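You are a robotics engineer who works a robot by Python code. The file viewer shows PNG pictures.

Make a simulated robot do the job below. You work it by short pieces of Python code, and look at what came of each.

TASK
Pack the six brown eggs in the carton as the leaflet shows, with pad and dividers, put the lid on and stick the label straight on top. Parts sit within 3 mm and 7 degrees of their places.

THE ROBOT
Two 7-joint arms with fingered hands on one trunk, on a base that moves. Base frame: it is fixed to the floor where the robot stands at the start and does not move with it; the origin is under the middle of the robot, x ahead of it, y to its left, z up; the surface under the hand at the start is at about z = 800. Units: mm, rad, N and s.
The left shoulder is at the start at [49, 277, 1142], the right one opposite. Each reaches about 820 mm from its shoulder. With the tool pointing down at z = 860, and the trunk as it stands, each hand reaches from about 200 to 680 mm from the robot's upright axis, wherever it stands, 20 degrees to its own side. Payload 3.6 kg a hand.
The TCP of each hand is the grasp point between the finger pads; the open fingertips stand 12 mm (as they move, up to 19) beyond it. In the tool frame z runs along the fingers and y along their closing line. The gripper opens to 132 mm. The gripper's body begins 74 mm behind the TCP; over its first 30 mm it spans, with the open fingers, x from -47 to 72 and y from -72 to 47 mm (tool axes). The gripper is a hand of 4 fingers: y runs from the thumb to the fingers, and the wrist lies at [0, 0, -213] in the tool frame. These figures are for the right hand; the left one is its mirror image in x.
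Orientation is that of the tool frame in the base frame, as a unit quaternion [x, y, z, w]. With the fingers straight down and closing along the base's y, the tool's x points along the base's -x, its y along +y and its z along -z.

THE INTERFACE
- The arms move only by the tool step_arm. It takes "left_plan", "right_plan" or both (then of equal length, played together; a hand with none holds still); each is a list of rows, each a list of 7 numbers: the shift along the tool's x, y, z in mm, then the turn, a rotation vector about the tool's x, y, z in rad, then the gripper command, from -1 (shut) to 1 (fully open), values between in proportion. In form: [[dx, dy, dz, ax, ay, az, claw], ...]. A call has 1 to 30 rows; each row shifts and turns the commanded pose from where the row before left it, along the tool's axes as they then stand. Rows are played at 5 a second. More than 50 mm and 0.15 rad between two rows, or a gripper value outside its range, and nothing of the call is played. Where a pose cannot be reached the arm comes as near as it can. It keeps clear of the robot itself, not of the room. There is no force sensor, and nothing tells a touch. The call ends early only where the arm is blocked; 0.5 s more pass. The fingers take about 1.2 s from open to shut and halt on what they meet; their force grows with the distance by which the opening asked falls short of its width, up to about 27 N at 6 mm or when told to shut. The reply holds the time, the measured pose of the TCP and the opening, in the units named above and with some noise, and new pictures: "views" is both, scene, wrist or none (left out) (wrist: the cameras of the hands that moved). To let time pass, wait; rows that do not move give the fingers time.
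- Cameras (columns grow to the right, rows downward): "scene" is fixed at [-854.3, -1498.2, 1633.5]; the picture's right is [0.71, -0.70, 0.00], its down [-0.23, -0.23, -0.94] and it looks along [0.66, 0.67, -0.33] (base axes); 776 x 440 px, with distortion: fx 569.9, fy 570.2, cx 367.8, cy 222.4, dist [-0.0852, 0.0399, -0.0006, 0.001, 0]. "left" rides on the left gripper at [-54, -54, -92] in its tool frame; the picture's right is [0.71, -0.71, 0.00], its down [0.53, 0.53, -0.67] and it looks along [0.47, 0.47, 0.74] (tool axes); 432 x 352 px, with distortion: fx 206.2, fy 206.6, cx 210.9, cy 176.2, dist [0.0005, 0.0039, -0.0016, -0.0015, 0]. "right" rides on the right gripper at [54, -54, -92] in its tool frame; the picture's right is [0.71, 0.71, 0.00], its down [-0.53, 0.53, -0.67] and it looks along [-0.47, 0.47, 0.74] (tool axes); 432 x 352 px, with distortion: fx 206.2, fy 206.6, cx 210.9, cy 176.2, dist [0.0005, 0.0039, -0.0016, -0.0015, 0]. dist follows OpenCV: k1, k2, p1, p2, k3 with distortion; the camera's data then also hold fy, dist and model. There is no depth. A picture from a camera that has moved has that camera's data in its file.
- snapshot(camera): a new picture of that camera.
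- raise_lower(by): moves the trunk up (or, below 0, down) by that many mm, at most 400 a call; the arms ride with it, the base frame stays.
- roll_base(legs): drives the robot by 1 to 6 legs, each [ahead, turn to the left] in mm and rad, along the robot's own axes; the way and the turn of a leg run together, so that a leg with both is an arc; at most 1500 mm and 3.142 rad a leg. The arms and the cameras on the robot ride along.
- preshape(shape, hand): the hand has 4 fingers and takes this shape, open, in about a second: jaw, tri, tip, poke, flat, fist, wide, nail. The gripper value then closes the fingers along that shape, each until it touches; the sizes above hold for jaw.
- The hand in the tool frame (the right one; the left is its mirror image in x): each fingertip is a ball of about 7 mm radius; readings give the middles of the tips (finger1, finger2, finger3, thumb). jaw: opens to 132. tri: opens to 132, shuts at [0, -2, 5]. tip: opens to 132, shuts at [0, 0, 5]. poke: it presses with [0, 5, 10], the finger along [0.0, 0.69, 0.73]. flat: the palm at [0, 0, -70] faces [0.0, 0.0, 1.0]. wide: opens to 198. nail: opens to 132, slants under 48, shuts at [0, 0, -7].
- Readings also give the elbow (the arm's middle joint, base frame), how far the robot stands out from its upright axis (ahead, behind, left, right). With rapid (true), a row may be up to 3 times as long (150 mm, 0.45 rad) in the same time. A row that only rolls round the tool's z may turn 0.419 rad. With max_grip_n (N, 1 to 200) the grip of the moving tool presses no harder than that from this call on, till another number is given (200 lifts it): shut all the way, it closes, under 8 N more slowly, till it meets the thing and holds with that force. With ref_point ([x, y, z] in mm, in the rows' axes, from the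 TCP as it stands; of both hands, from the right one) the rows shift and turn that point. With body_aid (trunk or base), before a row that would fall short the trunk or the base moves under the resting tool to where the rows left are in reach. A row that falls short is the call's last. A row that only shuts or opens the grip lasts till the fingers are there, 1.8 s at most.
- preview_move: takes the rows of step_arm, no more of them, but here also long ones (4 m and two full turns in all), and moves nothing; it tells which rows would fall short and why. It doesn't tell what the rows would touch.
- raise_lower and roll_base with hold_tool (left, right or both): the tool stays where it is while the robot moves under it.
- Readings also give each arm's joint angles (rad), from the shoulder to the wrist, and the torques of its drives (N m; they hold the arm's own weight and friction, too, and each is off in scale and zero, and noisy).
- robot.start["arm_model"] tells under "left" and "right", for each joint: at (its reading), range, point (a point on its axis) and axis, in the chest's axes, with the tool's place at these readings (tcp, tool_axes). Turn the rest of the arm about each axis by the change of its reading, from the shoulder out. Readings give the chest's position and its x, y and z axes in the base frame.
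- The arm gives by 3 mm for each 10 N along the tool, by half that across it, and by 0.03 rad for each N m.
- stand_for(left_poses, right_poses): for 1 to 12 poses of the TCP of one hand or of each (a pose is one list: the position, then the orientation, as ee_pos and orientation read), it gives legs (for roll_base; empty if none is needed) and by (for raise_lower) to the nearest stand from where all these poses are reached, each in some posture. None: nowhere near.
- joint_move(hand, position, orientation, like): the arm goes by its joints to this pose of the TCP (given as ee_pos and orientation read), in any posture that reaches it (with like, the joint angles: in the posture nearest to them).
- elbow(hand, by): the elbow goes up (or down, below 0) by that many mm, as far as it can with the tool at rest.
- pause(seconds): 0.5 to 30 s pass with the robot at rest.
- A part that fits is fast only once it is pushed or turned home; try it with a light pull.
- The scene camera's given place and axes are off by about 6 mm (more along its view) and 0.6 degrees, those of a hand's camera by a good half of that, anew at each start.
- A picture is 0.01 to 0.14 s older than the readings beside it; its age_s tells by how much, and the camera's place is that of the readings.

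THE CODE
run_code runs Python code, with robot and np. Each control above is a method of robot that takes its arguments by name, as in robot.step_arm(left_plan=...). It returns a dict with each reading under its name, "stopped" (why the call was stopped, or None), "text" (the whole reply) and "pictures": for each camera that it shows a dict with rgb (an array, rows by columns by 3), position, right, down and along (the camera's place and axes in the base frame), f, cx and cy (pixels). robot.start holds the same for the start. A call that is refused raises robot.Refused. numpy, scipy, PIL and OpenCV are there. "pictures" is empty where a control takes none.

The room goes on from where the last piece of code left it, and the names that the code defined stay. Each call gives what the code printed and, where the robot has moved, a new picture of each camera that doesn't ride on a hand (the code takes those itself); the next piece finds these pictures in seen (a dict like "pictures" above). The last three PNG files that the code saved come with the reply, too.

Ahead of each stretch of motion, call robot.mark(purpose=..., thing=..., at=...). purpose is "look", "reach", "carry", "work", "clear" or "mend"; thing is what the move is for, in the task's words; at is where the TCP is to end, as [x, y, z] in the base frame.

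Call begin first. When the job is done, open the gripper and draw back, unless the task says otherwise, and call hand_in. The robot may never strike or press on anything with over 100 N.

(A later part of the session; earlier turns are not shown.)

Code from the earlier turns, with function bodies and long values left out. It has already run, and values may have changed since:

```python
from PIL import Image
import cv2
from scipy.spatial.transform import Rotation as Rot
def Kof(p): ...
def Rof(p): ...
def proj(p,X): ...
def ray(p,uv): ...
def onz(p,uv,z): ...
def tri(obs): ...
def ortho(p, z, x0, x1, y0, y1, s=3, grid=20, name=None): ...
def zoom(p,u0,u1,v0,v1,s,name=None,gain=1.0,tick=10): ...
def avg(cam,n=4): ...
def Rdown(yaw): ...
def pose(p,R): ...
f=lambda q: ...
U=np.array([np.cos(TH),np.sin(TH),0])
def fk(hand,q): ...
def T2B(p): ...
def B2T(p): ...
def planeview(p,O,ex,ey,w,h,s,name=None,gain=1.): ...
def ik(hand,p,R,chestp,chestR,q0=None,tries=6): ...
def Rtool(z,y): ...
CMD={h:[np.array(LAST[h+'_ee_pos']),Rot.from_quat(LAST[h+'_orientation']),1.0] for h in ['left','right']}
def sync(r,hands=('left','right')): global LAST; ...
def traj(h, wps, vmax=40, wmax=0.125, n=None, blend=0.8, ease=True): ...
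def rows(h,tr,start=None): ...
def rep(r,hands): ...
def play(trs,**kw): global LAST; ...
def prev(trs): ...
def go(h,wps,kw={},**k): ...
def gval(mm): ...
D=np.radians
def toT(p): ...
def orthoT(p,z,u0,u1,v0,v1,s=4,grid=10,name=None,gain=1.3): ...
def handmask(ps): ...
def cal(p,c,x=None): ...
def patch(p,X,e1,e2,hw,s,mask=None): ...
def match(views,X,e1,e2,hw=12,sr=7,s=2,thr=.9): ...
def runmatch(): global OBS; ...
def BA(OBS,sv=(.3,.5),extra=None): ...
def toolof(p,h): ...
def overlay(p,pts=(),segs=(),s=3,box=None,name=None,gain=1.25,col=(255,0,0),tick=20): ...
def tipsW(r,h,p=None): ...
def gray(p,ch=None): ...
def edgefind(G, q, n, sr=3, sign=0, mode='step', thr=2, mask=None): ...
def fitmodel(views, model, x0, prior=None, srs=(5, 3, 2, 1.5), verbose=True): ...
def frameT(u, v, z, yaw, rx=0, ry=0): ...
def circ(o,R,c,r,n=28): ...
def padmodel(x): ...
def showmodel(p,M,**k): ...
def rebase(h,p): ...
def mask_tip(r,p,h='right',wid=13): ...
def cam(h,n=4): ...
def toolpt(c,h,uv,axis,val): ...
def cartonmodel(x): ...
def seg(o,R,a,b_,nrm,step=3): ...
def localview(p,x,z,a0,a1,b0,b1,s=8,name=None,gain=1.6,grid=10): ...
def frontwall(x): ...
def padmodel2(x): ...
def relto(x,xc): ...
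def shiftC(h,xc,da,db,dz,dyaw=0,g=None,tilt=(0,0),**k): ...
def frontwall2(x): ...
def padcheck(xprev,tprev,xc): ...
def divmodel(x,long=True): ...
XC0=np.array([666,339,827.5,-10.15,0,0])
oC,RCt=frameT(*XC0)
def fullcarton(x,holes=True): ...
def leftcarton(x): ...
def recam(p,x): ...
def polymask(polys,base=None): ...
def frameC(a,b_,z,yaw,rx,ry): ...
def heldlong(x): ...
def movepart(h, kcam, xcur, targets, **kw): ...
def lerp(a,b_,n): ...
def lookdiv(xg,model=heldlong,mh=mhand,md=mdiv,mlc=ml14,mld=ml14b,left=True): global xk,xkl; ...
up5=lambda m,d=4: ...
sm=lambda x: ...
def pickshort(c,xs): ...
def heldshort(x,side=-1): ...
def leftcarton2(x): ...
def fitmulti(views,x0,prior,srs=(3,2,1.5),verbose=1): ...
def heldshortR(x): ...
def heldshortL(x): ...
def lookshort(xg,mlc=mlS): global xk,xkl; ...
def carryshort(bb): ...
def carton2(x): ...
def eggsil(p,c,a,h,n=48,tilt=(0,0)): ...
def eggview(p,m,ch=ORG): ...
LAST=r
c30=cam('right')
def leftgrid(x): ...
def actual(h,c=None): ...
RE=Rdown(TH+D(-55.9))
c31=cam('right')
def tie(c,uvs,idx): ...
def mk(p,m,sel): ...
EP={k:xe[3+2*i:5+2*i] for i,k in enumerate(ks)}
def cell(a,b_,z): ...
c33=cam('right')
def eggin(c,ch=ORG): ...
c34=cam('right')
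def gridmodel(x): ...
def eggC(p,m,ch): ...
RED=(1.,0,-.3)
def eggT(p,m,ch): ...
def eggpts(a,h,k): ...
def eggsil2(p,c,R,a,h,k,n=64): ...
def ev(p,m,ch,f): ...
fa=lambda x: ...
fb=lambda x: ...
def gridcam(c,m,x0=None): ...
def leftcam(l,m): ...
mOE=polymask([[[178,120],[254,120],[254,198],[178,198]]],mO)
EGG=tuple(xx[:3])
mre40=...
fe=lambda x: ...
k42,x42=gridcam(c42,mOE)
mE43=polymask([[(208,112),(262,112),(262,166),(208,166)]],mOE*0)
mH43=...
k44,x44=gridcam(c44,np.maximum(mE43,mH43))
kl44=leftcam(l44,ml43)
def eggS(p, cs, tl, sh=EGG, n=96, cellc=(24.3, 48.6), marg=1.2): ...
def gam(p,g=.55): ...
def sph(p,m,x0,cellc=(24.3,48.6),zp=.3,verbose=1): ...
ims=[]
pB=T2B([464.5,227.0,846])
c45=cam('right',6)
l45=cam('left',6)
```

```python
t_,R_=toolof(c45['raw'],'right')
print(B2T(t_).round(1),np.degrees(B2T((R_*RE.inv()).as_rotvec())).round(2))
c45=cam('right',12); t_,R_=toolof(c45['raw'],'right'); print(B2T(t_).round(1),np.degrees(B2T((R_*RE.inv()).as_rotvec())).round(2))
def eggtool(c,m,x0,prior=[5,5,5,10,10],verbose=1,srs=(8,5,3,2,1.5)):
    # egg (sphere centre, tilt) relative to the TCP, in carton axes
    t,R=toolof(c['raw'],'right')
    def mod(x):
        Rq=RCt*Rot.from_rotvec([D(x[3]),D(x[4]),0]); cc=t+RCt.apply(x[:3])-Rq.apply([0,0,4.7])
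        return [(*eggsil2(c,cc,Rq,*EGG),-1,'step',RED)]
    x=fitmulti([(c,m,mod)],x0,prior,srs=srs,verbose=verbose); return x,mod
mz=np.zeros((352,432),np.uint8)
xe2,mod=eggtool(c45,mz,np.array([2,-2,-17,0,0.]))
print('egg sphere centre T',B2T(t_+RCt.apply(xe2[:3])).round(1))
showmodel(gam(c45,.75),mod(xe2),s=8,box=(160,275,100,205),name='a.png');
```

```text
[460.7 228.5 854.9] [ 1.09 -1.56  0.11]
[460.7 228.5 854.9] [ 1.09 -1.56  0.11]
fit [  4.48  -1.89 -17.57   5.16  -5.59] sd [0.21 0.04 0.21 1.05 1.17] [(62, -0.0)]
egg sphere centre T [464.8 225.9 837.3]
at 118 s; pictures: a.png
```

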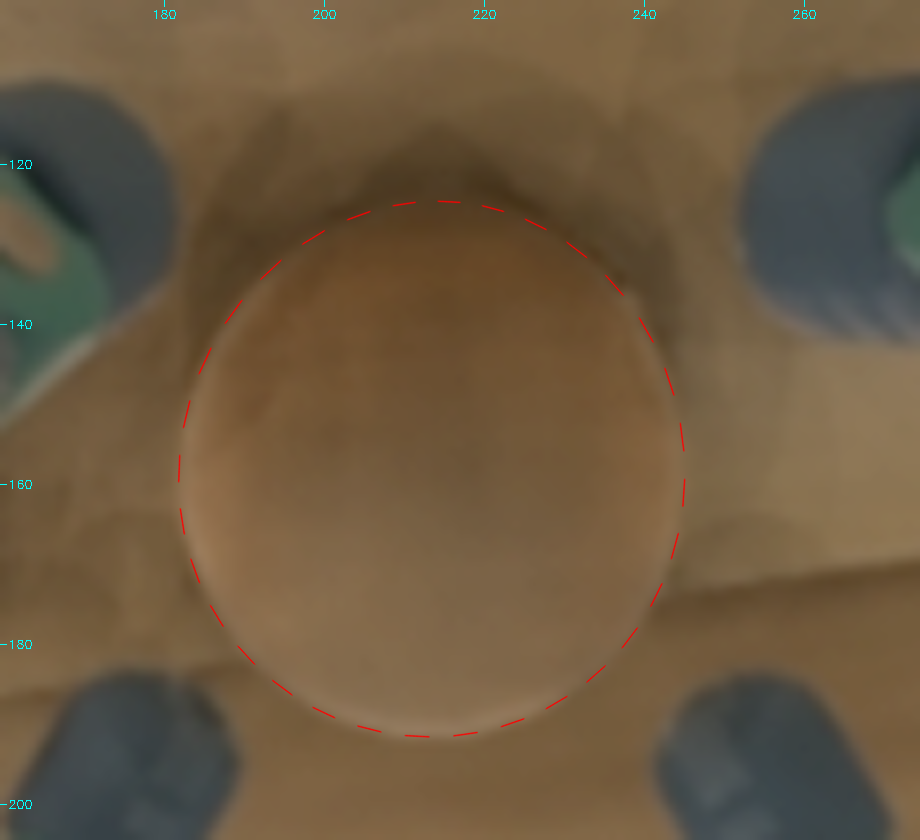

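```python
a=orthoT(l45,821,430,500,257,327,s=10,name='a.png',gain=1.4)
a=orthoT(c45,821,430,500,257,327,s=10,name='b.png',gain=1.8)
a=localview(k44,XC0,-20.5,-55,15,-35,35,s=12,name='c.png',gain=2.2)
```

```text
at 118 s; pictures: a.png, b.png, c.png
```

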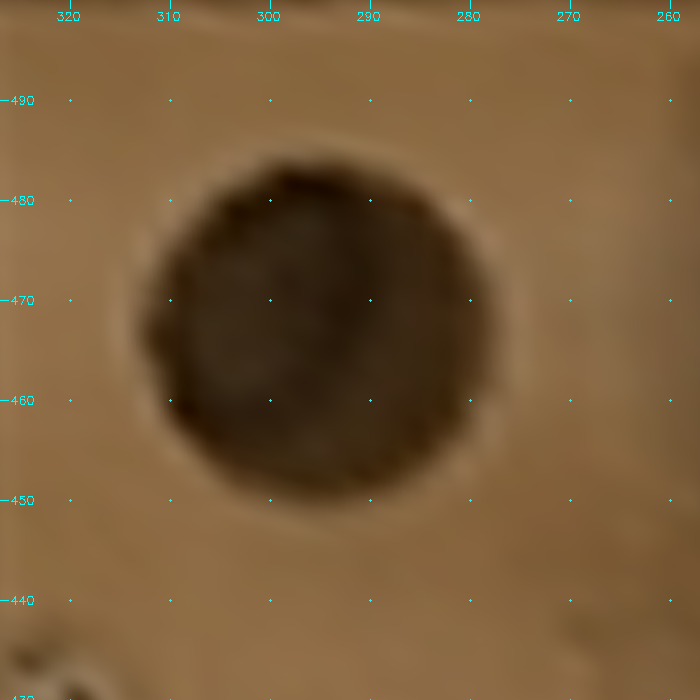

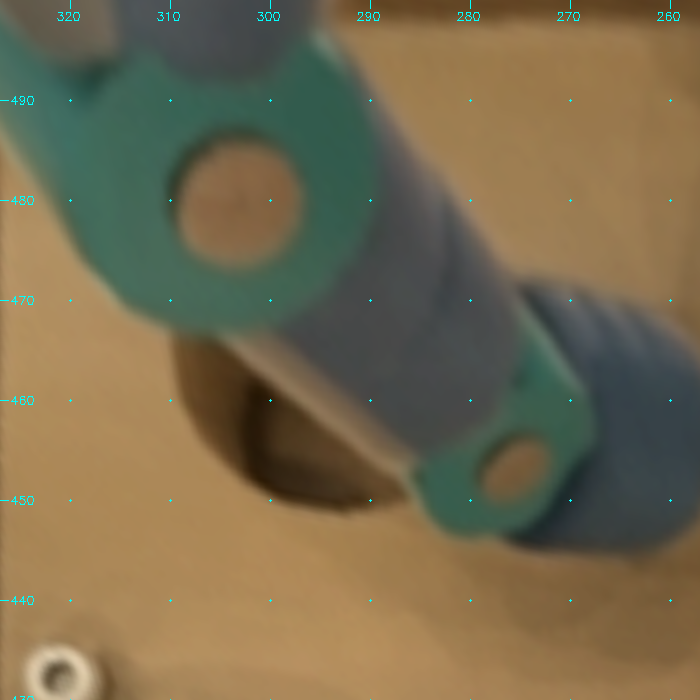

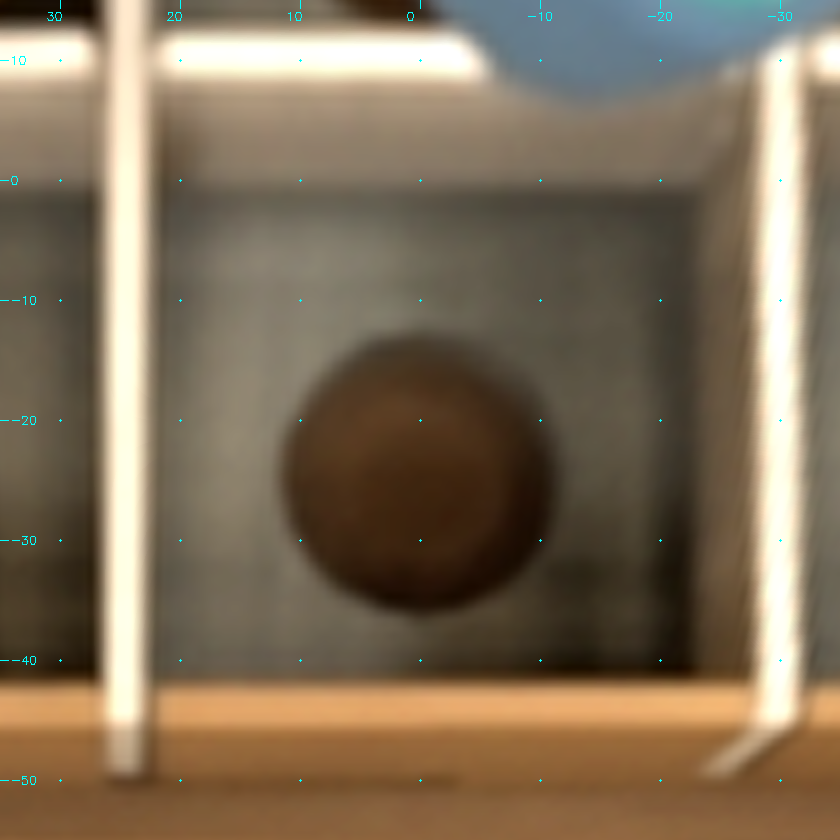

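```python
CMD['right'][1]=Rot.from_rotvec(T2B(np.radians([1.05,-1.56,.12])))*RE
CMD['right'][0]=actual('right',c45)
tg=CMD['right'][0]+RCt.apply([2.9,-1.8,0]); tg[2]=846
go('right',[(tg,RE,gval(52))],n=3)
c46=cam('right',6)
xe2,mod=eggtool(c46,mz,np.array([0,0,-6,0,0.]),prior=[5,5,5,2,2])
showmodel(gam(c46,.75),mod(xe2),s=8,box=(160,275,100,205),name='a.png'); print(B2T(toolof(c46['raw'],'right')[0]).round(1), LAST['right_fingertips'])
```

```text
right t 118.7 T [465.5 227.4 844.8] err [ 1.5  0.8 -1.2] rot [ 0.4 -0.   0.1] gap 52.6 q [1.161, 0.771, -1.264, 2.288, 1.276, -1.592, 1.133] elbow [ 480.  -62. 1059.]
fit [ 1.26 -0.81 -8.41  4.48 -1.84] sd [0.18 0.04 0.17 0.84 0.82] [(63, -0.0)]
[463.7 226.8 845.5] [[32.5, 0.4, 5.1], [0.4, 32.7, 5.3], [-31.6, -0.2, 4.8], [0.2, -33.5, 5.6]]
at 119 s; pictures: scene, a.png
```

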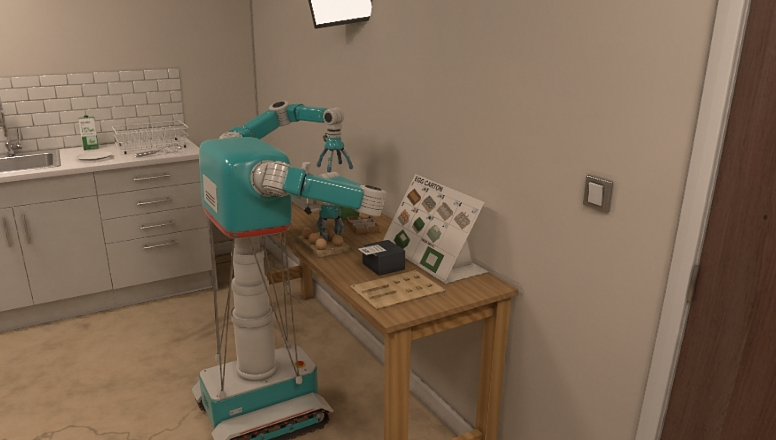

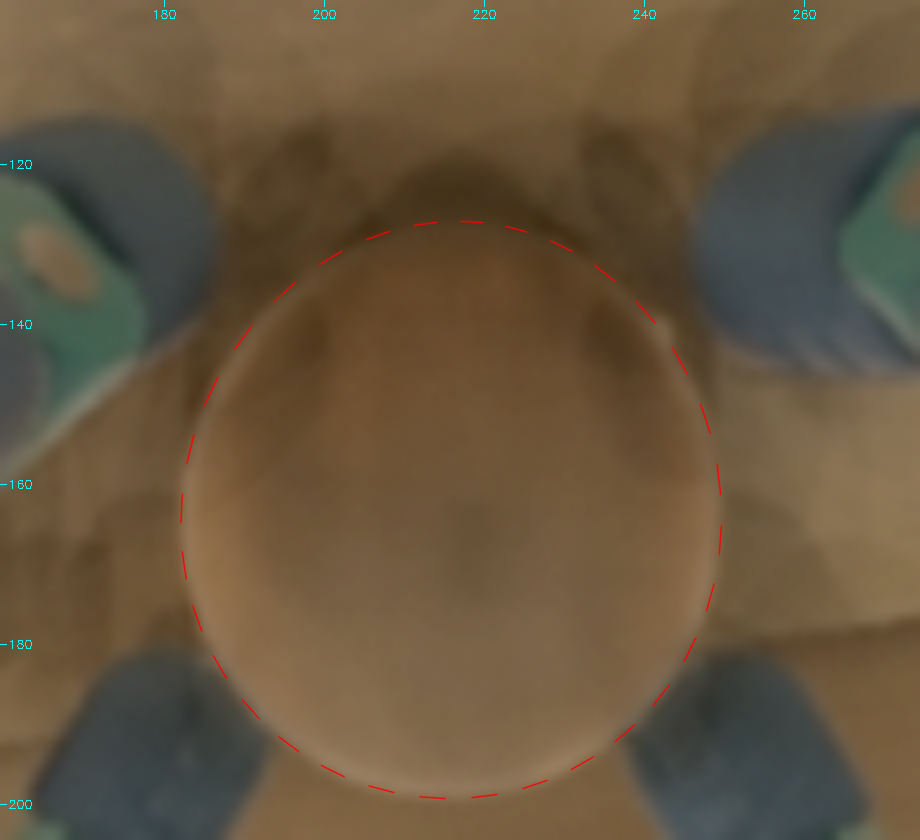

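```python
go('right',[(None,None,-1)],n=1,kw=dict(max_grip_n=3)); print(LAST['right_fingertips'])
pc=cell(24.3,0,15.5)
robot.mark(purpose='carry',thing='egg 2',at=[float(x) for x in pc])
p0=CMD['right'][0].copy()
go('right',[(p0+[0,0,30],None,None,16),(p0+[0,0,62]+35*U,None,None,28),(cell(10,-12,78),None,None),(cell(24.3,0,66),None,None,22),(cell(24.3,0,48),None,None,14)],vmax=42)
c47=cam('right',6); l47=cam('left',6)
zoom(c47,0,432,0,352,2,'a.png',1.3,20); print(LAST['right_fingertips'])
```

```text
right t 119.8 T [465.7 227.2 844.9] err [ 1.7  0.6 -1.1] rot [ 0.4 -0.   0.1] gap 36.7 q [1.161, 0.771, -1.264, 2.288, 1.276, -1.592, 1.134] elbow [ 480.  -62. 1059.]
[[25.2, -0.4, 6.6], [0.5, 25.0, 5.5], [-25.6, 0.1, 5.6], [0.0, -26.2, 5.0]]
right t 122.9 T [691.  331.4 875.6] err [ 0.5 -0.4 -0.2] rot [ 0.4 -0.   0.1] gap 37.8 q [1.438, 0.323, -1.19, 1.115, 1.401, -1.56, 0.463] elbow [ 523.   93. 1097.]
[[25.2, 0.1, 5.3], [0.5, 25.0, 5.5], [-25.6, 0.1, 5.6], [0.2, -24.7, 4.8]]
at 123 s; pictures: scene, a.png
```

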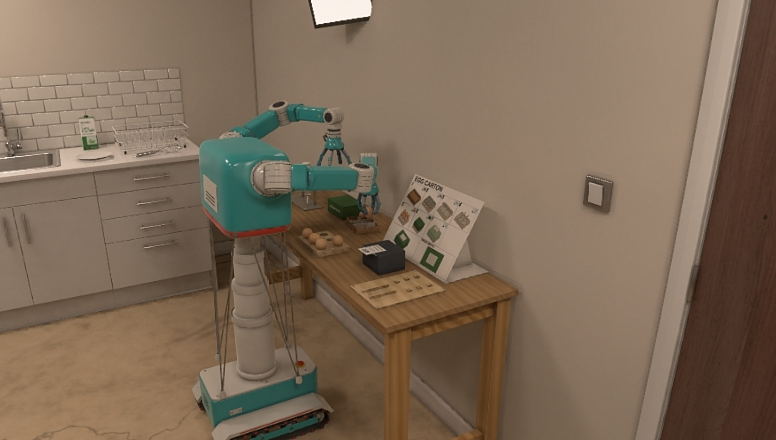

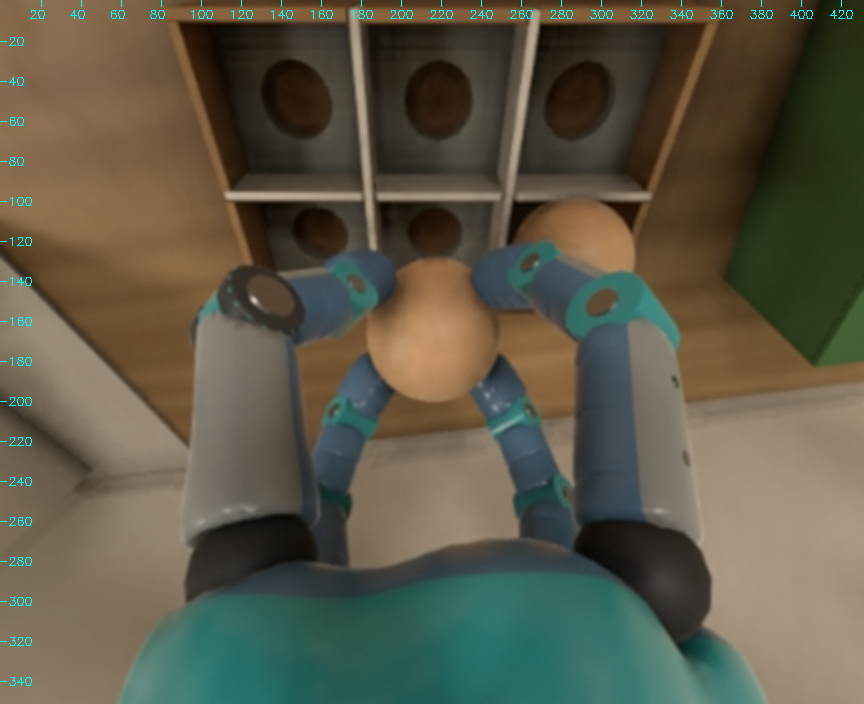

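```python
mHE=polymask([[(88,352),(90,160),(100,135),(120,128),(160,128),(185,120),(200,128),(215,124),(235,127),(255,116),(280,118),(290,130),(320,135),(343,165),(358,352)]])
mHE1=polymask([[(255,95),(322,95),(322,150),(255,150)]],mHE)
k47,x47=gridcam(c47,mHE1)
mfin=polymask([[(150,120),(190,120),(200,130),(199,143),(186,156),(150,160)],[(234,130),(245,120),(290,120),(290,160),(248,160),(234,146)]])
xe2,mod=eggtool(c47,mfin,np.array([0,0,-7,0,0.]),prior=[5,5,5,10,10])
tC=RCt.inv().apply(toolof(c47['raw'],'right')[0]-T2B(x47[:3])); print('TCP in carton',tC.round(1))
xe2c=fitmulti([ev(k47,mfin,RED,fe)],np.array([24,0,36,0,0.]),[5,5,5,10,10],srs=(8,5,3,2,1.5))
showmodel(gam(c47,.75),mod(xe2),s=8,box=(160,275,105,210),name='a.png')
zoom(l47,190,300,100,200,8,'b.png',1.4,10);
```

```text
fit [667.07 336.53 827.54 -10.83  -0.1    0.25] med 0.13 171
fit [ 2.13 -0.41 -8.34  6.58 -0.73] sd [0.39 0.05 0.34 1.23 1.4 ] [(42, -0.0)]
TCP in carton [25.1 -2.2 49.1]
fit [27.12 -1.82 36.25  6.7  -1.01] sd [0.28 0.11 0.33 1.16 1.39] [(43, -0.0)]
at 123 s; pictures: a.png, b.png
```

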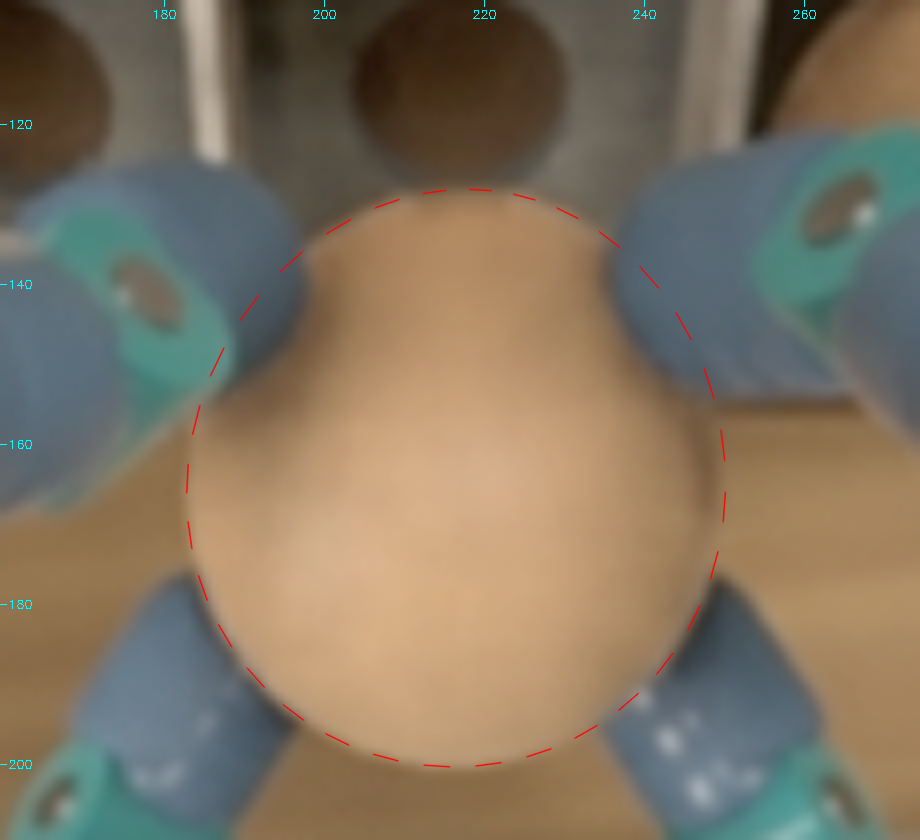

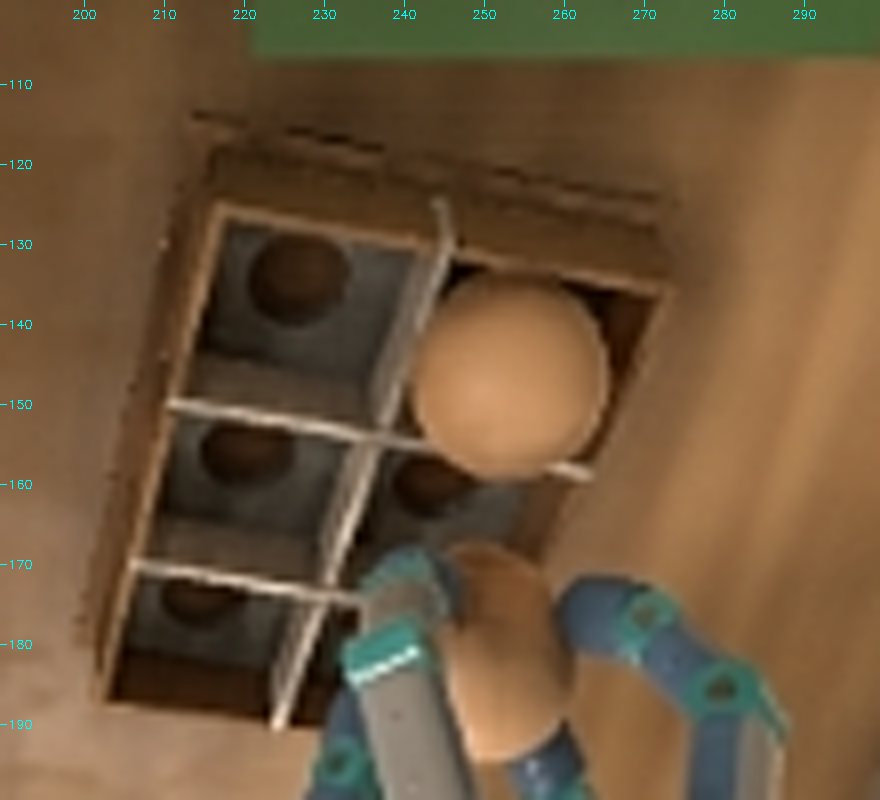

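```python
ml47=polymask([[(230,166),(295,166),(295,205),(226,205)],[(239,131),(268,131),(268,162),(239,162)]])
kl47=leftcam(l47,ml47)
mle47=polymask([[(230,165),(246,166),(249,172),(247,180),(249,192),(248,205),(230,205)],[(257,170),(295,168),(295,205),(268,205),(262,182),(257,179)]])
def fs(x):
    R=Rot.from_rotvec([D(x[3]),D(x[4]),0]); return (x[:3]-R.apply([0,0,4.7*x[5]]),x[3:5],(EGG[0]*x[5],EGG[1]*x[5],EGG[2]))
V7=[ev(k47,mfin,RED,fs),ev(kl47,mle47,RED,fs)]
x7e=fitmulti(V7,np.array([26,-2,42,0,0,1.]),[5,5,5,1,1,.05],srs=(4,3,2,1.5))
showmodel(gam(kl47,.75),V7[1][2](x7e),s=16,box=(228,280,155,205),name='a.png')
# egg 1 with free size
def mod1(p,m):
    Pm,_,_,vis=eggS(p,[20,49,7],(0,-8)); keep=RCt.inv().apply(Pm-oC)[:,2]>4
    def mod(x):
        Pm,Tn,Nn,vis=eggS(p,x[:3],(0,-8),sh=(EGG[0]*x[3],EGG[1]*x[3],EGG[2])); return [(Pm[keep],Tn[keep],Nn[keep],-1,'step',RED)]
    return (p,m,mod)
fitmulti([mod1(k44,mH43),mod1(kl44,mz),mod1(k42,mre40)],np.array([20,49,7,1.]),[5,5,5,.05],srs=(3,2,1.5))
t_,R_=toolof(c47['raw'],'right')
tips=t_+R_.apply([[25.3,0,5.3],[0,25.3,5.3],[-25.3,0,5.3],[0,-25.3,5.3]])
M=[(*eggsil2(c47,tp,RCt,7,7,0),) for tp in tips]
showmodel(gam(c47,.75),M,s=8,box=(160,275,105,210),name='b.png');
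```

```text
fit [665.06 336.99 828.9  -11.04  -0.15   0.26] med 0.11 112
fit [28.41 -2.39 39.37  1.6  -0.48  1.01] sd [0.28 0.06 0.3  0.87 0.8  0.  ] [(42, -0.0), (21, 0.2)]
fit [20.4  49.04  6.74  1.  ] sd [0.12 0.04 0.22 0.  ] [(44, 0.0), (52, 0.2), (43, -0.1)]
at 123 s; pictures: a.png, b.png
```

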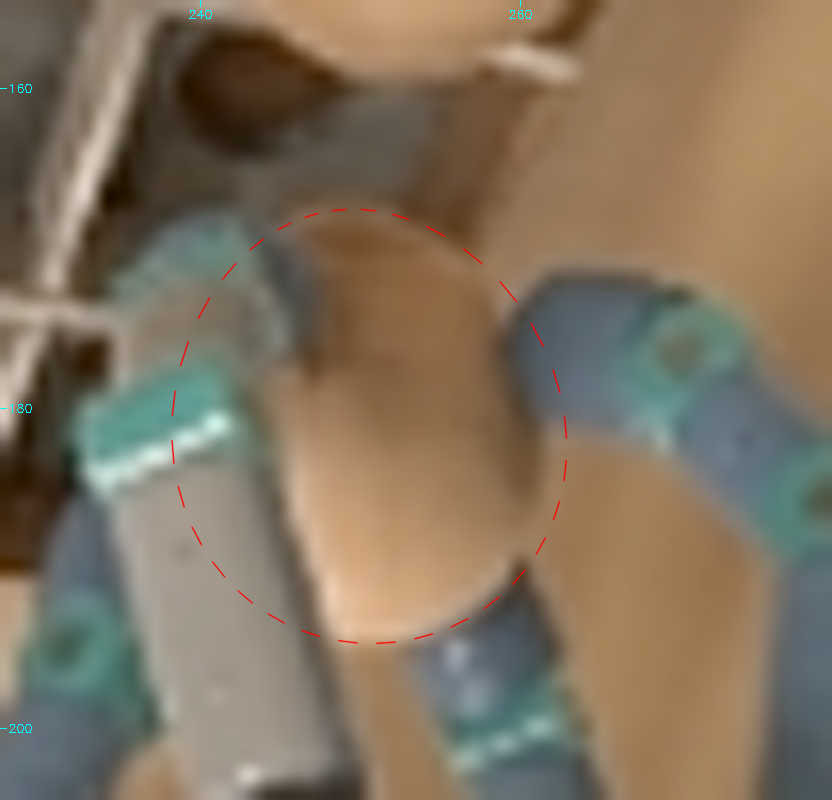

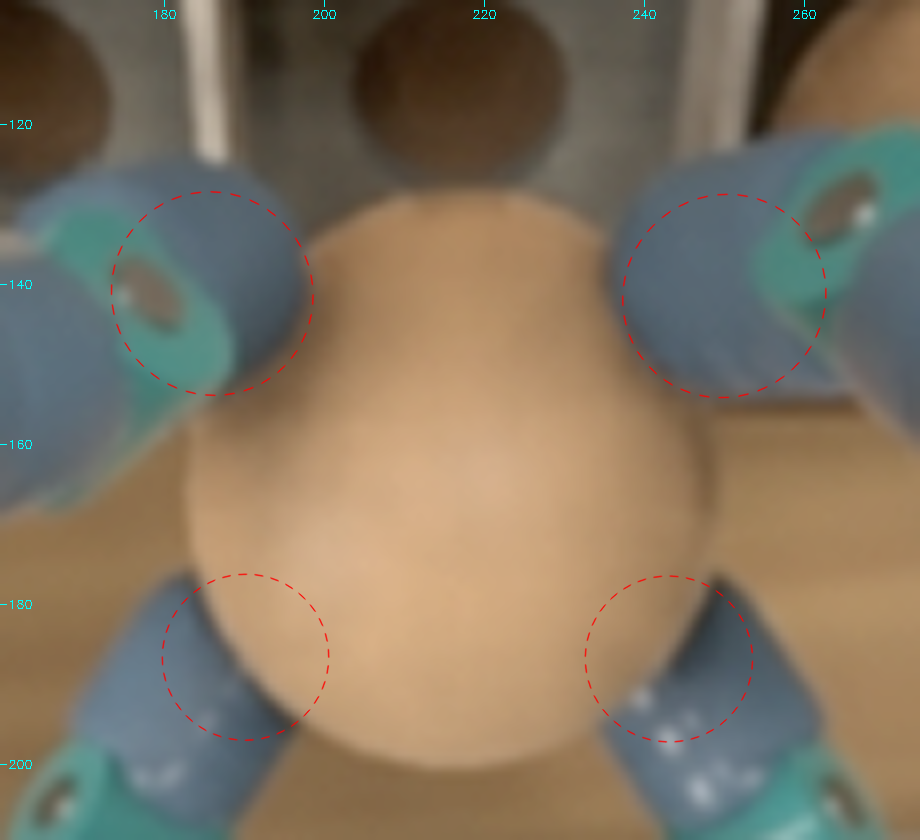

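```python
def ev0(p,m,ch,f):
    def mod(x):
        pos,tl,sh=f(x); return [(*eggsil2(p,oC+RCt.apply(pos),RCt*Rot.from_rotvec([D(tl[0]),D(tl[1]),0]),*sh),0,'step',ch)]
    return (p,m,mod)
V7=[ev0(k47,mfin,RED,fs),ev0(kl47,mle47,RED,fs)]
x7e=fitmulti(V7,np.array([26,-2.7,42,0,0,.985]),[5,5,5,5,5,.05],srs=(2.5,2,1.5)); print(x7e)
x7r=fitmulti(V7[:1],x7e,[5,5,5,5,5,.001],srs=(2,1.5))
showmodel(gam(kl47,.75),V7[1][2](x7e),s=16,box=(228,280,155,205),name='a.png')
showmodel(gam(k47,.75),V7[0][2](x7e),s=8,box=(160,275,105,210),name='b.png');
```

```text
fit [27.55 -2.38 40.33  7.1  -0.25  1.  ] sd [0.32 0.05 0.31 1.06 1.3  0.  ] [(47, -0.0), (25, 0.2)]
[27.54761532 -2.38190688 40.32754596  7.09753118 -0.25029636  1.00289052]
fit [27.81 -2.41 40.14  6.62  0.71  1.  ] sd [0.36 0.05 0.33 1.07 1.2  0.  ] [(47, -0.0)]
at 123 s; pictures: a.png, b.png
```

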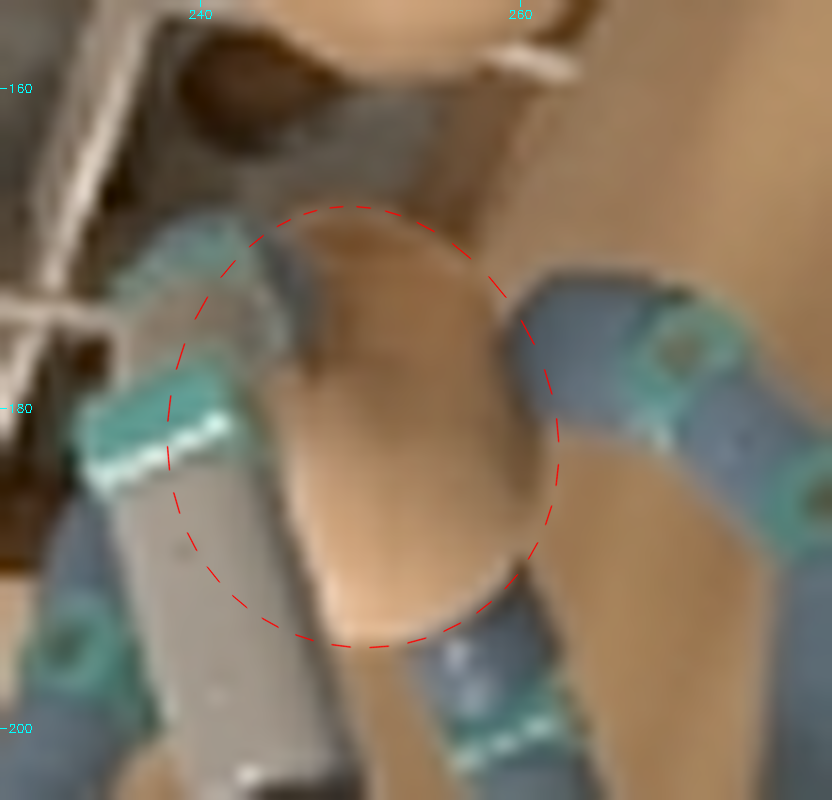

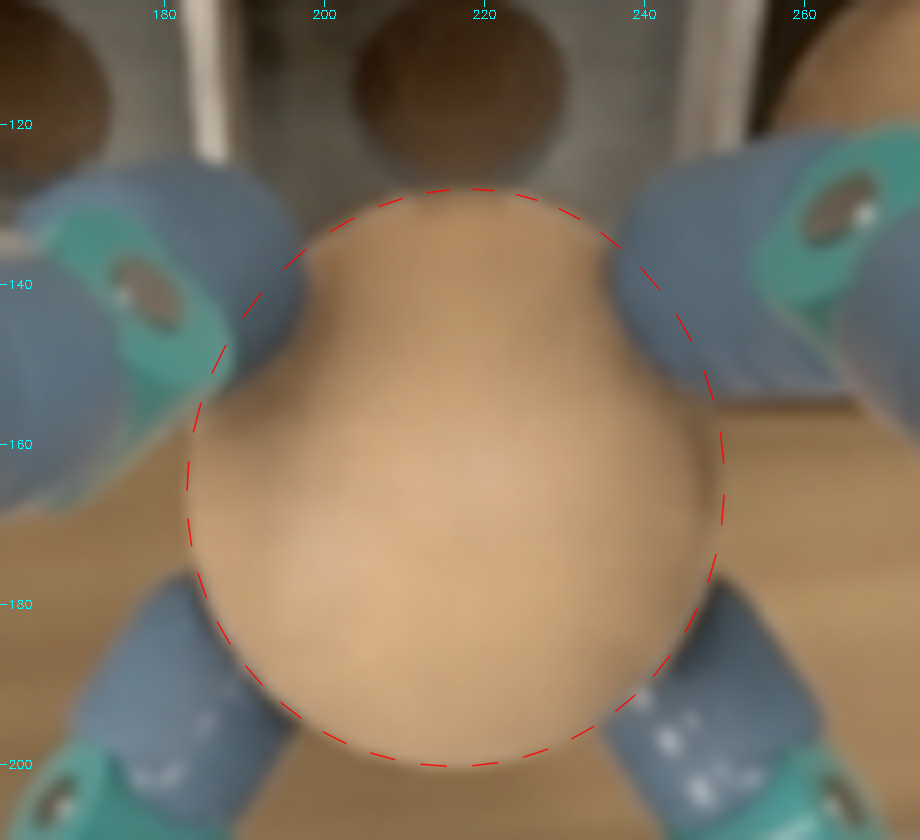

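```python
ims=[]
for nm in ['c31','c32','c33','c34','c35','c47']:
    p=globals()[nm]
    try:
        t_,R_=toolof(p['raw'],'right'); print(nm,B2T(t_).round(1),np.degrees(B2T((R_*RE.inv()).as_rotvec())).round(1))
        x0=np.array([1,0,-8,0,0.]) if nm!='c31' else np.r_[RCt.inv().apply(T2B([464.5,291.9,838])-t_),0,0]
        x_,mod=eggtool(p,mfin if nm not in('c31',) else mz,x0,prior=[5,5,5,10,10])
        im=showmodel(gam(p,.75),mod(x_),s=5,box=(160,275,100,210)); ims.append(im)
    except Exception as e: print(nm,e)
while len(ims)<6: ims.append(ims[0]*0)
Image.fromarray(np.vstack([np.hstack(ims[:3]),np.hstack(ims[3:])])).save('a.png')
```

```text
c31 [465.  290.9 868.7] [-0.2 -0.2 -0. ]
fit [ -0.01   0.14 -32.04   6.24  -2.88] sd [0.2  0.04 0.25 1.12 1.13] [(62, 0.0)]
c32 [464.2 291.2 845.5] [-0.2 -0.2  0. ]
fit [ 1.91  0.69 -9.35  5.62  1.4 ] sd [0.28 0.05 0.25 1.19 1.03] [(48, 0.0)]
c33 [464.5 292.6 878.8] [-0.1 -0.2  0. ]
fit [ 1.12  0.89 -8.14  7.05 -1.84] sd [0.33 0.05 0.29 1.33 1.26] [(45, 0.0)]
c34 [699.8 378.9 865.5] [-0.2 -0.3  0.1]
fit [ 1.42  1.05 -8.52  6.01 -2.41] sd [0.43 0.06 0.38 1.33 1.56] [(41, -0.0)]
c35 [697.2 377.7 842.5] [-0.2 -0.3 -0. ]
fit [ 1.81  1.05 -8.71  1.5  -4.31] sd [0.3  0.05 0.26 1.79 1.31] [(46, -0.0)]
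c47 [691.4 329.9 876.6] [ 0.4 -0.   0.1]
fit [ 2.13 -0.41 -8.34  6.59 -0.73] sd [0.39 0.05 0.34 1.24 1.38] [(42, -0.0)]
at 123 s; pictures: a.png
```

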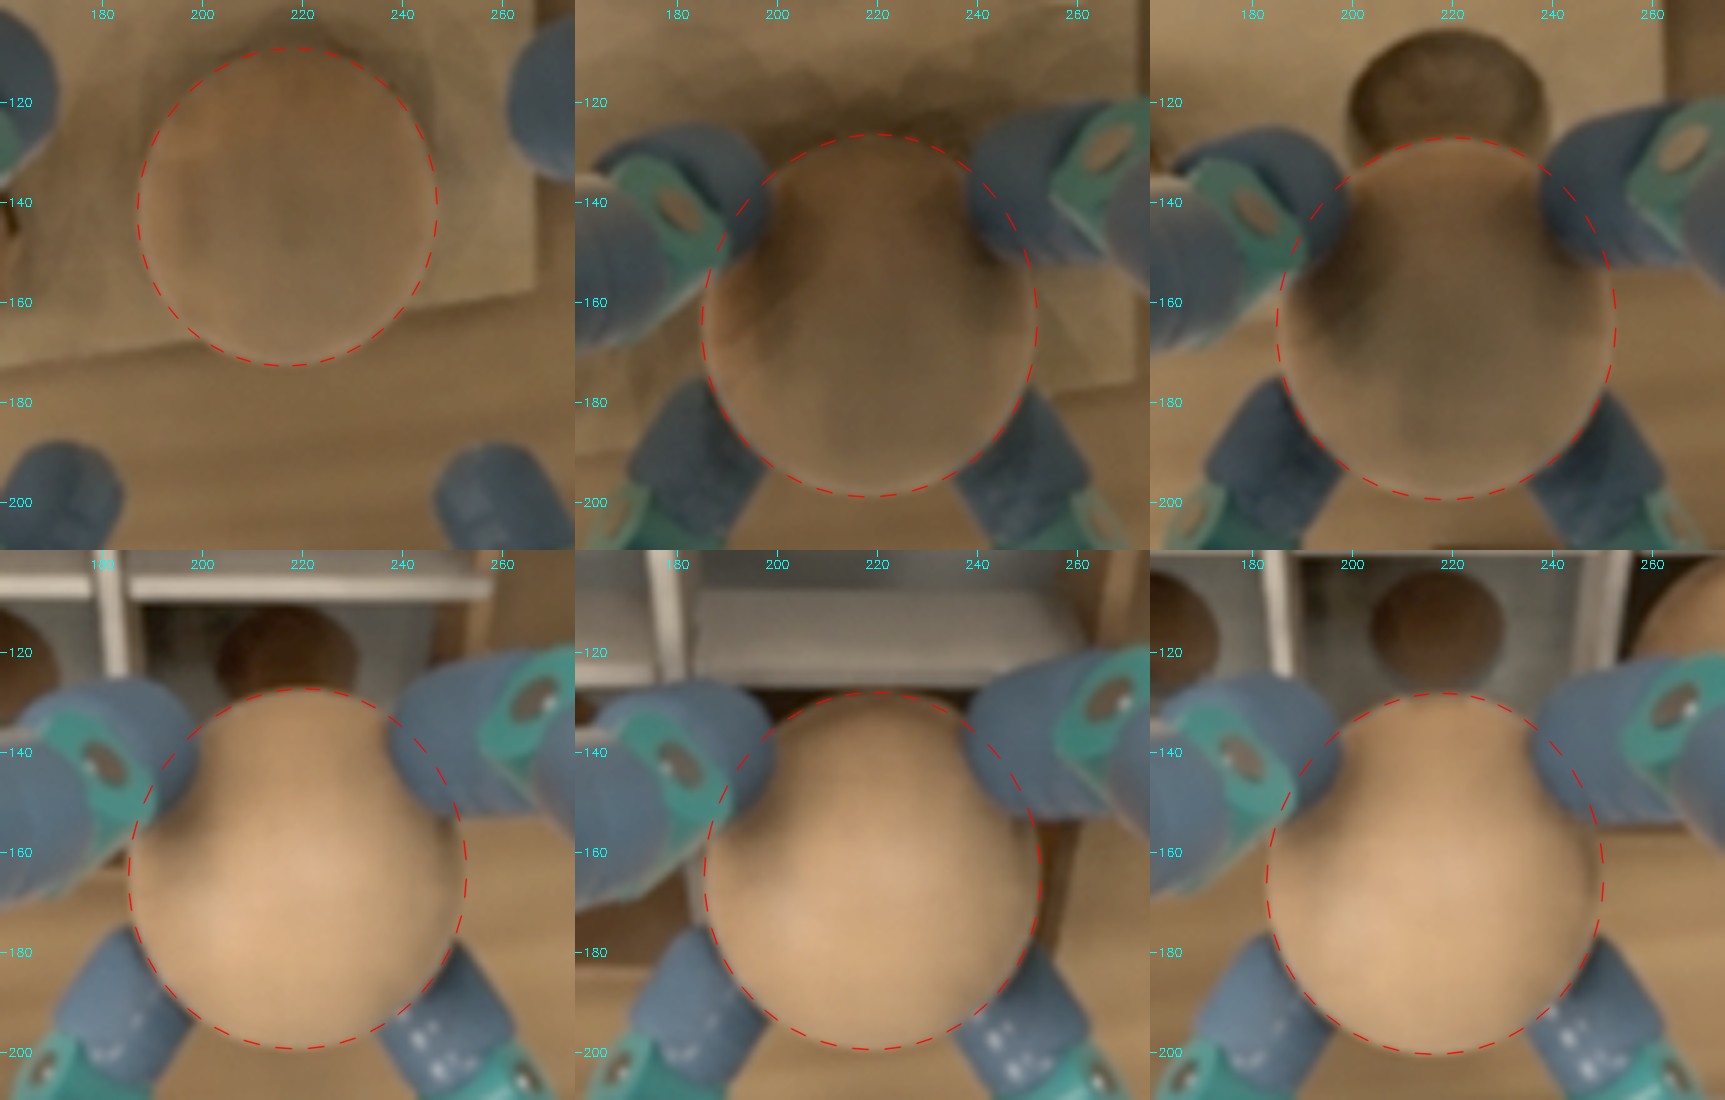

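```python
names=[k for k,v in globals().items() if isinstance(v,dict) and 'rgb' in v and 'raw' in v and not k.startswith('k')]
EPB={k:T2B([v[0],v[1],838]) for k,v in EP.items()}
for nm in names:
    p=globals()[nm]; out=[]
    for k,X in EPB.items():
        d=X-p['position']
        if d@p['along']<30: continue
        q=proj(p,X)[0]; rr=21*206/(d@p['along'])
        if rr<q[0]<432-rr and rr<q[1]<270 and np.linalg.norm(d)<420:
            dT=B2T(d); out.append('%s(%d,%d r%d az%d ph%d)'%(k,q[0],q[1],rr,np.degrees(np.arctan2(dT[1],dT[0])),np.degrees(np.arccos(-d[2]/np.linalg.norm(d)))))
    if out: print(nm,' '.join(out))
```

```text
c30 A(214,123 r24 az-8 ph27) B(141,135 r23 az-43 ph35) C(75,145 r22 az-59 ph45) E(98,42 r31 az-80 ph26)
c31 A(217,142 r29 az-7 ph33) B(132,155 r28 az-43 ph41) C(55,167 r26 az-60 ph52) E(73,49 r39 az-82 ph31)
t30 A(213,122 r24 az-8 ph27) B(140,134 r23 az-43 ph35) C(74,145 r22 az-60 ph45) E(97,41 r31 az-81 ph26)
t31 A(216,141 r29 az-8 ph32) B(131,155 r27 az-43 ph41) C(55,166 r26 az-60 ph52) E(72,48 r39 az-82 ph31)
c32 A(218,164 r33 az-7 ph39) B(122,177 r31 az-43 ph47) C(37,189 r29 az-60 ph58) E(47,63 r47 az-81 ph37)
c33 A(215,135 r28 az-8 ph31) B(134,149 r26 az-43 ph39) C(60,160 r25 az-60 ph50) E(79,47 r37 az-82 ph30)
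c45 A(315,143 r32 az31 ph43) B(214,159 r31 az-7 ph38) C(125,173 r29 az-41 ph46) F(56,68 r43 az-77 ph35)
c46 A(325,148 r35 az33 ph43) B(217,165 r33 az-7 ph38) C(122,178 r31 az-42 ph47) F(48,65 r46 az-81 ph36)
at 123 s; pictures: none, as the robot has not moved
```

```python
ims=[]
for nm,k,mm in [('c30','A',mz),('c30','E',mz),('c31','E',mz),('c33','E',mz),('c45','F',mz),('c46','F',mz)]:
    p=globals()[nm]; X0=EPB[k]
    def mod(x):
        Rq=RCt*Rot.from_rotvec([D(x[3]),D(x[4]),0]); cc=X0+RCt.apply(x[:3])-Rq.apply([0,0,4.7])
        return [(*eggsil2(p,cc,Rq,*EGG),0,'step',RED)]
    print(nm,k); x=fitmulti([(p,mm,mod)],np.zeros(5),[5,5,5,10,10],srs=(4,3,2,1.5))
    q=proj(p,X0)[0].astype(int); u0=max(q[0]-62,0); v0=max(q[1]-62,0)
    ims.append(showmodel(gam(p,.75),mod(x),s=4,box=(u0,u0+124,v0,v0+124)))
Image.fromarray(np.vstack([np.hstack(ims[:3]),np.hstack(ims[3:])])).save('a.png')
zoom(l45,0,432,0,352,2,'b.png',1.3,20);
```

```text
c30 A
fit [ 1.11 -0.96 -2.22  6.82 -3.44] sd [0.27 0.06 0.42 1.74 1.89] [(60, 0.0)]
c30 E
fit [ 0.37 -1.43 -1.12  6.13 -3.21] sd [0.11 0.4  0.68 1.73 1.07] [(43, 0.0)]
c31 E
fit [ 0.06 -1.96 -1.62  9.12 -3.46] sd [0.08 0.28 0.35 1.11 0.68] [(53, 0.0)]
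c33 E
fit [-0.08 -1.67 -1.76 10.12 -3.94] sd [0.08 0.25 0.34 0.99 0.7 ] [(53, -0.0)]
c45 F
fit [ 0.65 -3.52 -2.36 12.64 -3.48] sd [0.06 0.15 0.17 0.65 0.63] [(47, -0.0)]
c46 F
fit [ 0.1  -3.62 -2.13 13.48 -3.94] sd [0.06 0.14 0.15 0.64 0.54] [(44, 0.0)]
at 123 s; pictures: a.png, b.png
```

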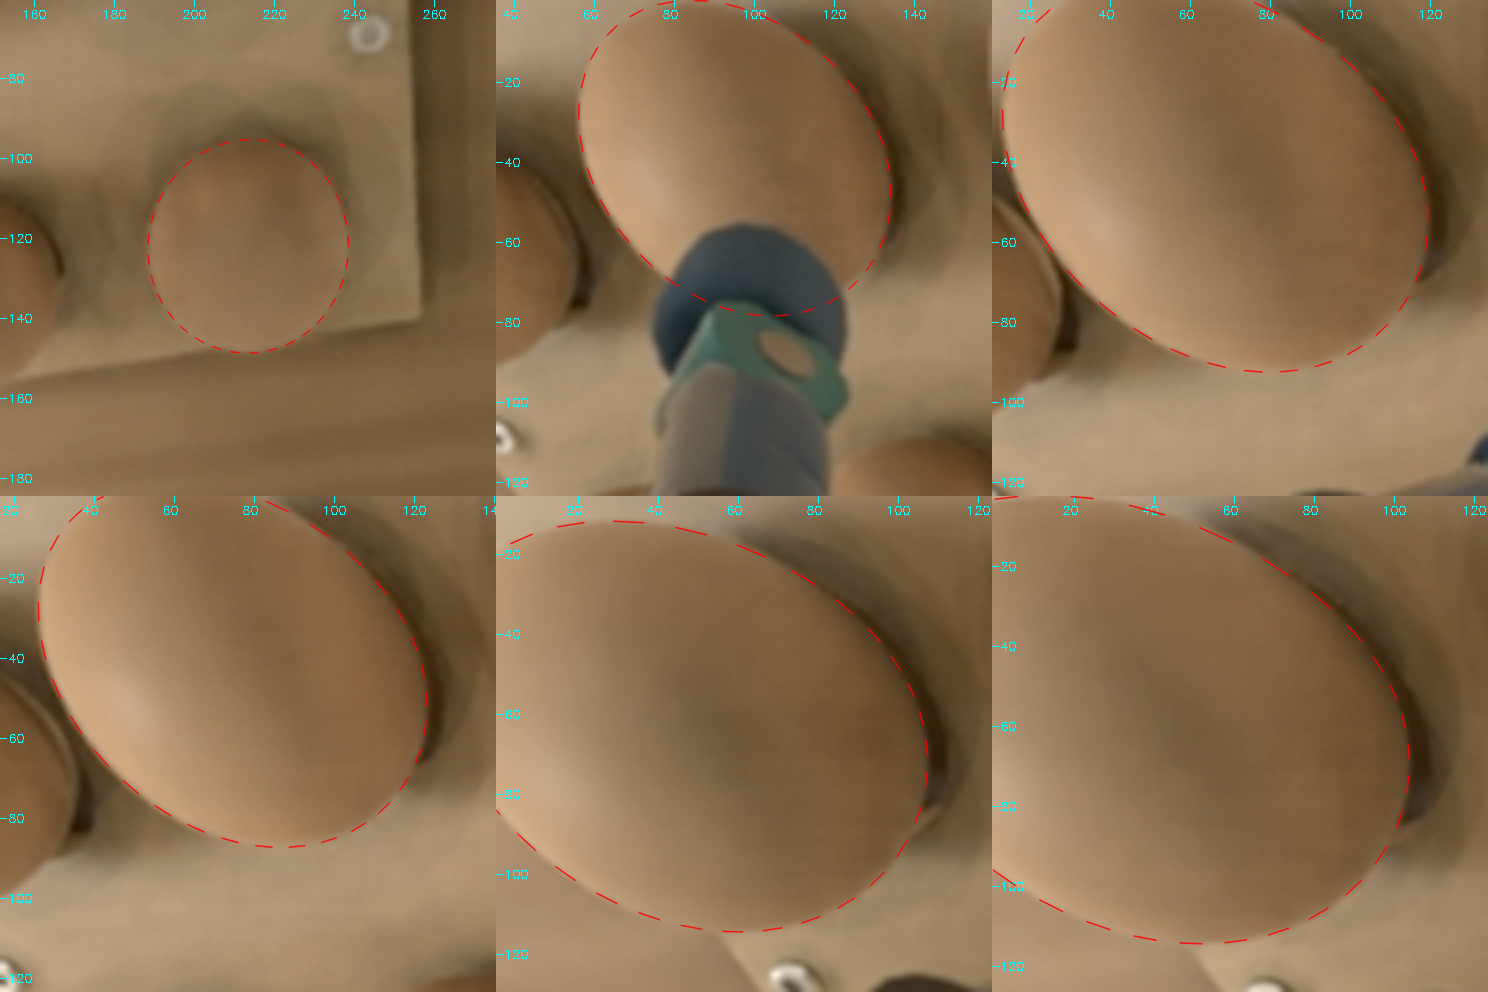

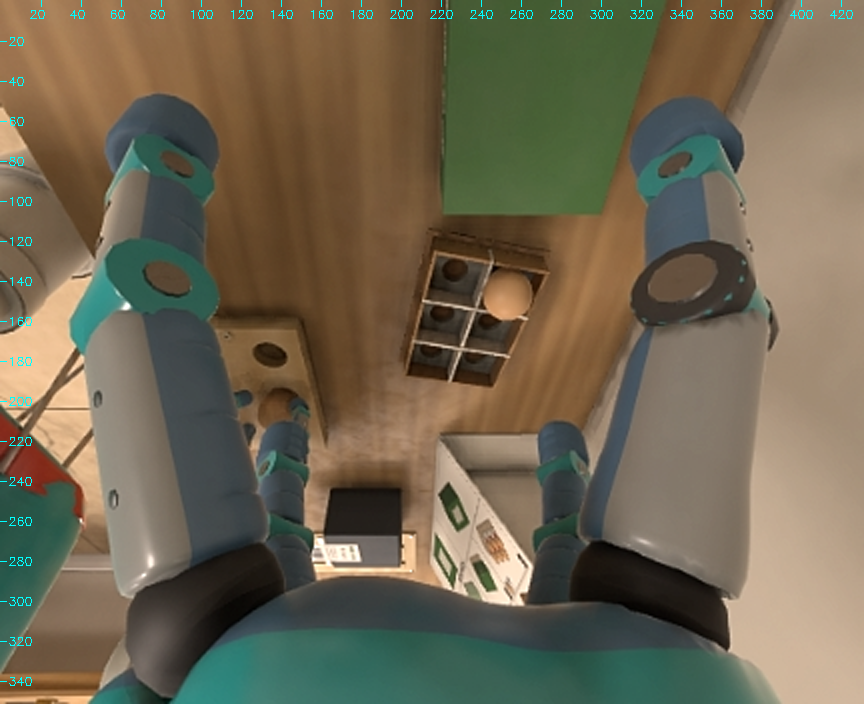

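```python
def jointfit(items,ntilt,sh0=(26.7,.15),srs=(4,3,2,1.5)):
    # items: (cam,mask,X0,tilt index)
    n=len(items); x0=np.r_[sh0,np.tile([6,-3.],ntilt),np.zeros(3*n)]; pri=np.r_[3,.1,[10]*(2*ntilt),[4]*(3*n)]
    views=[]
    for i,(p,m,X0,ti) in enumerate(items):
        cache={}
        def mod(x,i=i,p=p,X0=X0,ti=ti,cache=cache):
            key=tuple(np.r_[x[:2],x[2+2*ti:4+2*ti],x[2+2*ntilt+3*i:5+2*ntilt+3*i]])
            if key not in cache:
                if len(cache)>200: cache.clear()
                Rq=RCt*Rot.from_rotvec([D(key[2]),D(key[3]),0]); cc=X0+RCt.apply(key[4:])-Rq.apply([0,0,4.7])
                cache[key]=[(*eggsil2(p,cc,Rq,21,key[0],key[1]),0,'step',RED)]
            return cache[key]
        views.append((p,m,mod))
    x=fitmulti(views,x0,pri,srs=srs,verbose=0)
    print('h,k',x[:2].round(3),'tilts',x[2:2+2*ntilt].round(1)); print(x[2+2*ntilt:].reshape(-1,3).round(1).tolist())
    return x,views
def inh(p): return toolof(p['raw'],'right')[0]+RCt.apply([1.5,0,-8.4])
mc30=polymask([[(74,70),(85,55),(110,55),(122,75),(122,120),(70,120)]])
items=[(c30,mz,EPB['A']+[0,0,-2],0),(c30,mc30,EPB['E']+[0,0,-2],0),(c31,mz,EPB['A']+[0,0,-2],0),(c31,mz,EPB['E']+[0,0,-2],0),(c33,mz,EPB['E']+[0,0,-2],0),
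 (c45,mz,EPB['B']+[0,0,-1],0),(c45,mz,EPB['F']+[0,0,-2],0),(c45,mz,EPB['E']+[0,0,-2],0),(c45,mz,EPB['D']+[0,0,-2],0),(c46,mz,EPB['F']+[0,0,-2],0),(c46,mz,EPB['E']+[0,0,-2],0),(c46,mz,EPB['D']+[0,0,-2],0),
 (c33,mfin,inh(c33),1),(c34,mfin,inh(c34),1),(c47,mfin,inh(c47),2),(kl47,mle47,oC+RCt.apply([27.3,-2.4,40.5]),2)]
xj,vj=jointfit(items,3)
showmodel(gam(c45,.75),[v[2](xj)[0] for v in vj[5:9]],s=4,box=(0,432,0,210),name='a.png');
```

```text
h,k [28.115  0.176] tilts [ 7.3 -4.7  6.1 -4.5  5.6 -2.9]
[[1.8, -0.8, -2.3], [0.8, -2.8, -3.0], [1.4, -0.6, -1.2], [0.4, -2.8, -2.1], [0.2, -2.1, -1.8], [1.6, -0.8, -1.8], [0.8, -3.5, -1.8], [0.8, -1.4, -1.2], [-0.4, -0.5, 0.3], [0.3, -3.5, -1.6], [0.4, -1.4, -1.2], [-0.7, -0.6, 0.4], [0.3, 1.0, -1.5], [0.8, 1.1, -2.1], [1.5, -0.3, -1.9], [-0.1, -1.9, -3.0]]
at 123 s; pictures: a.png
```

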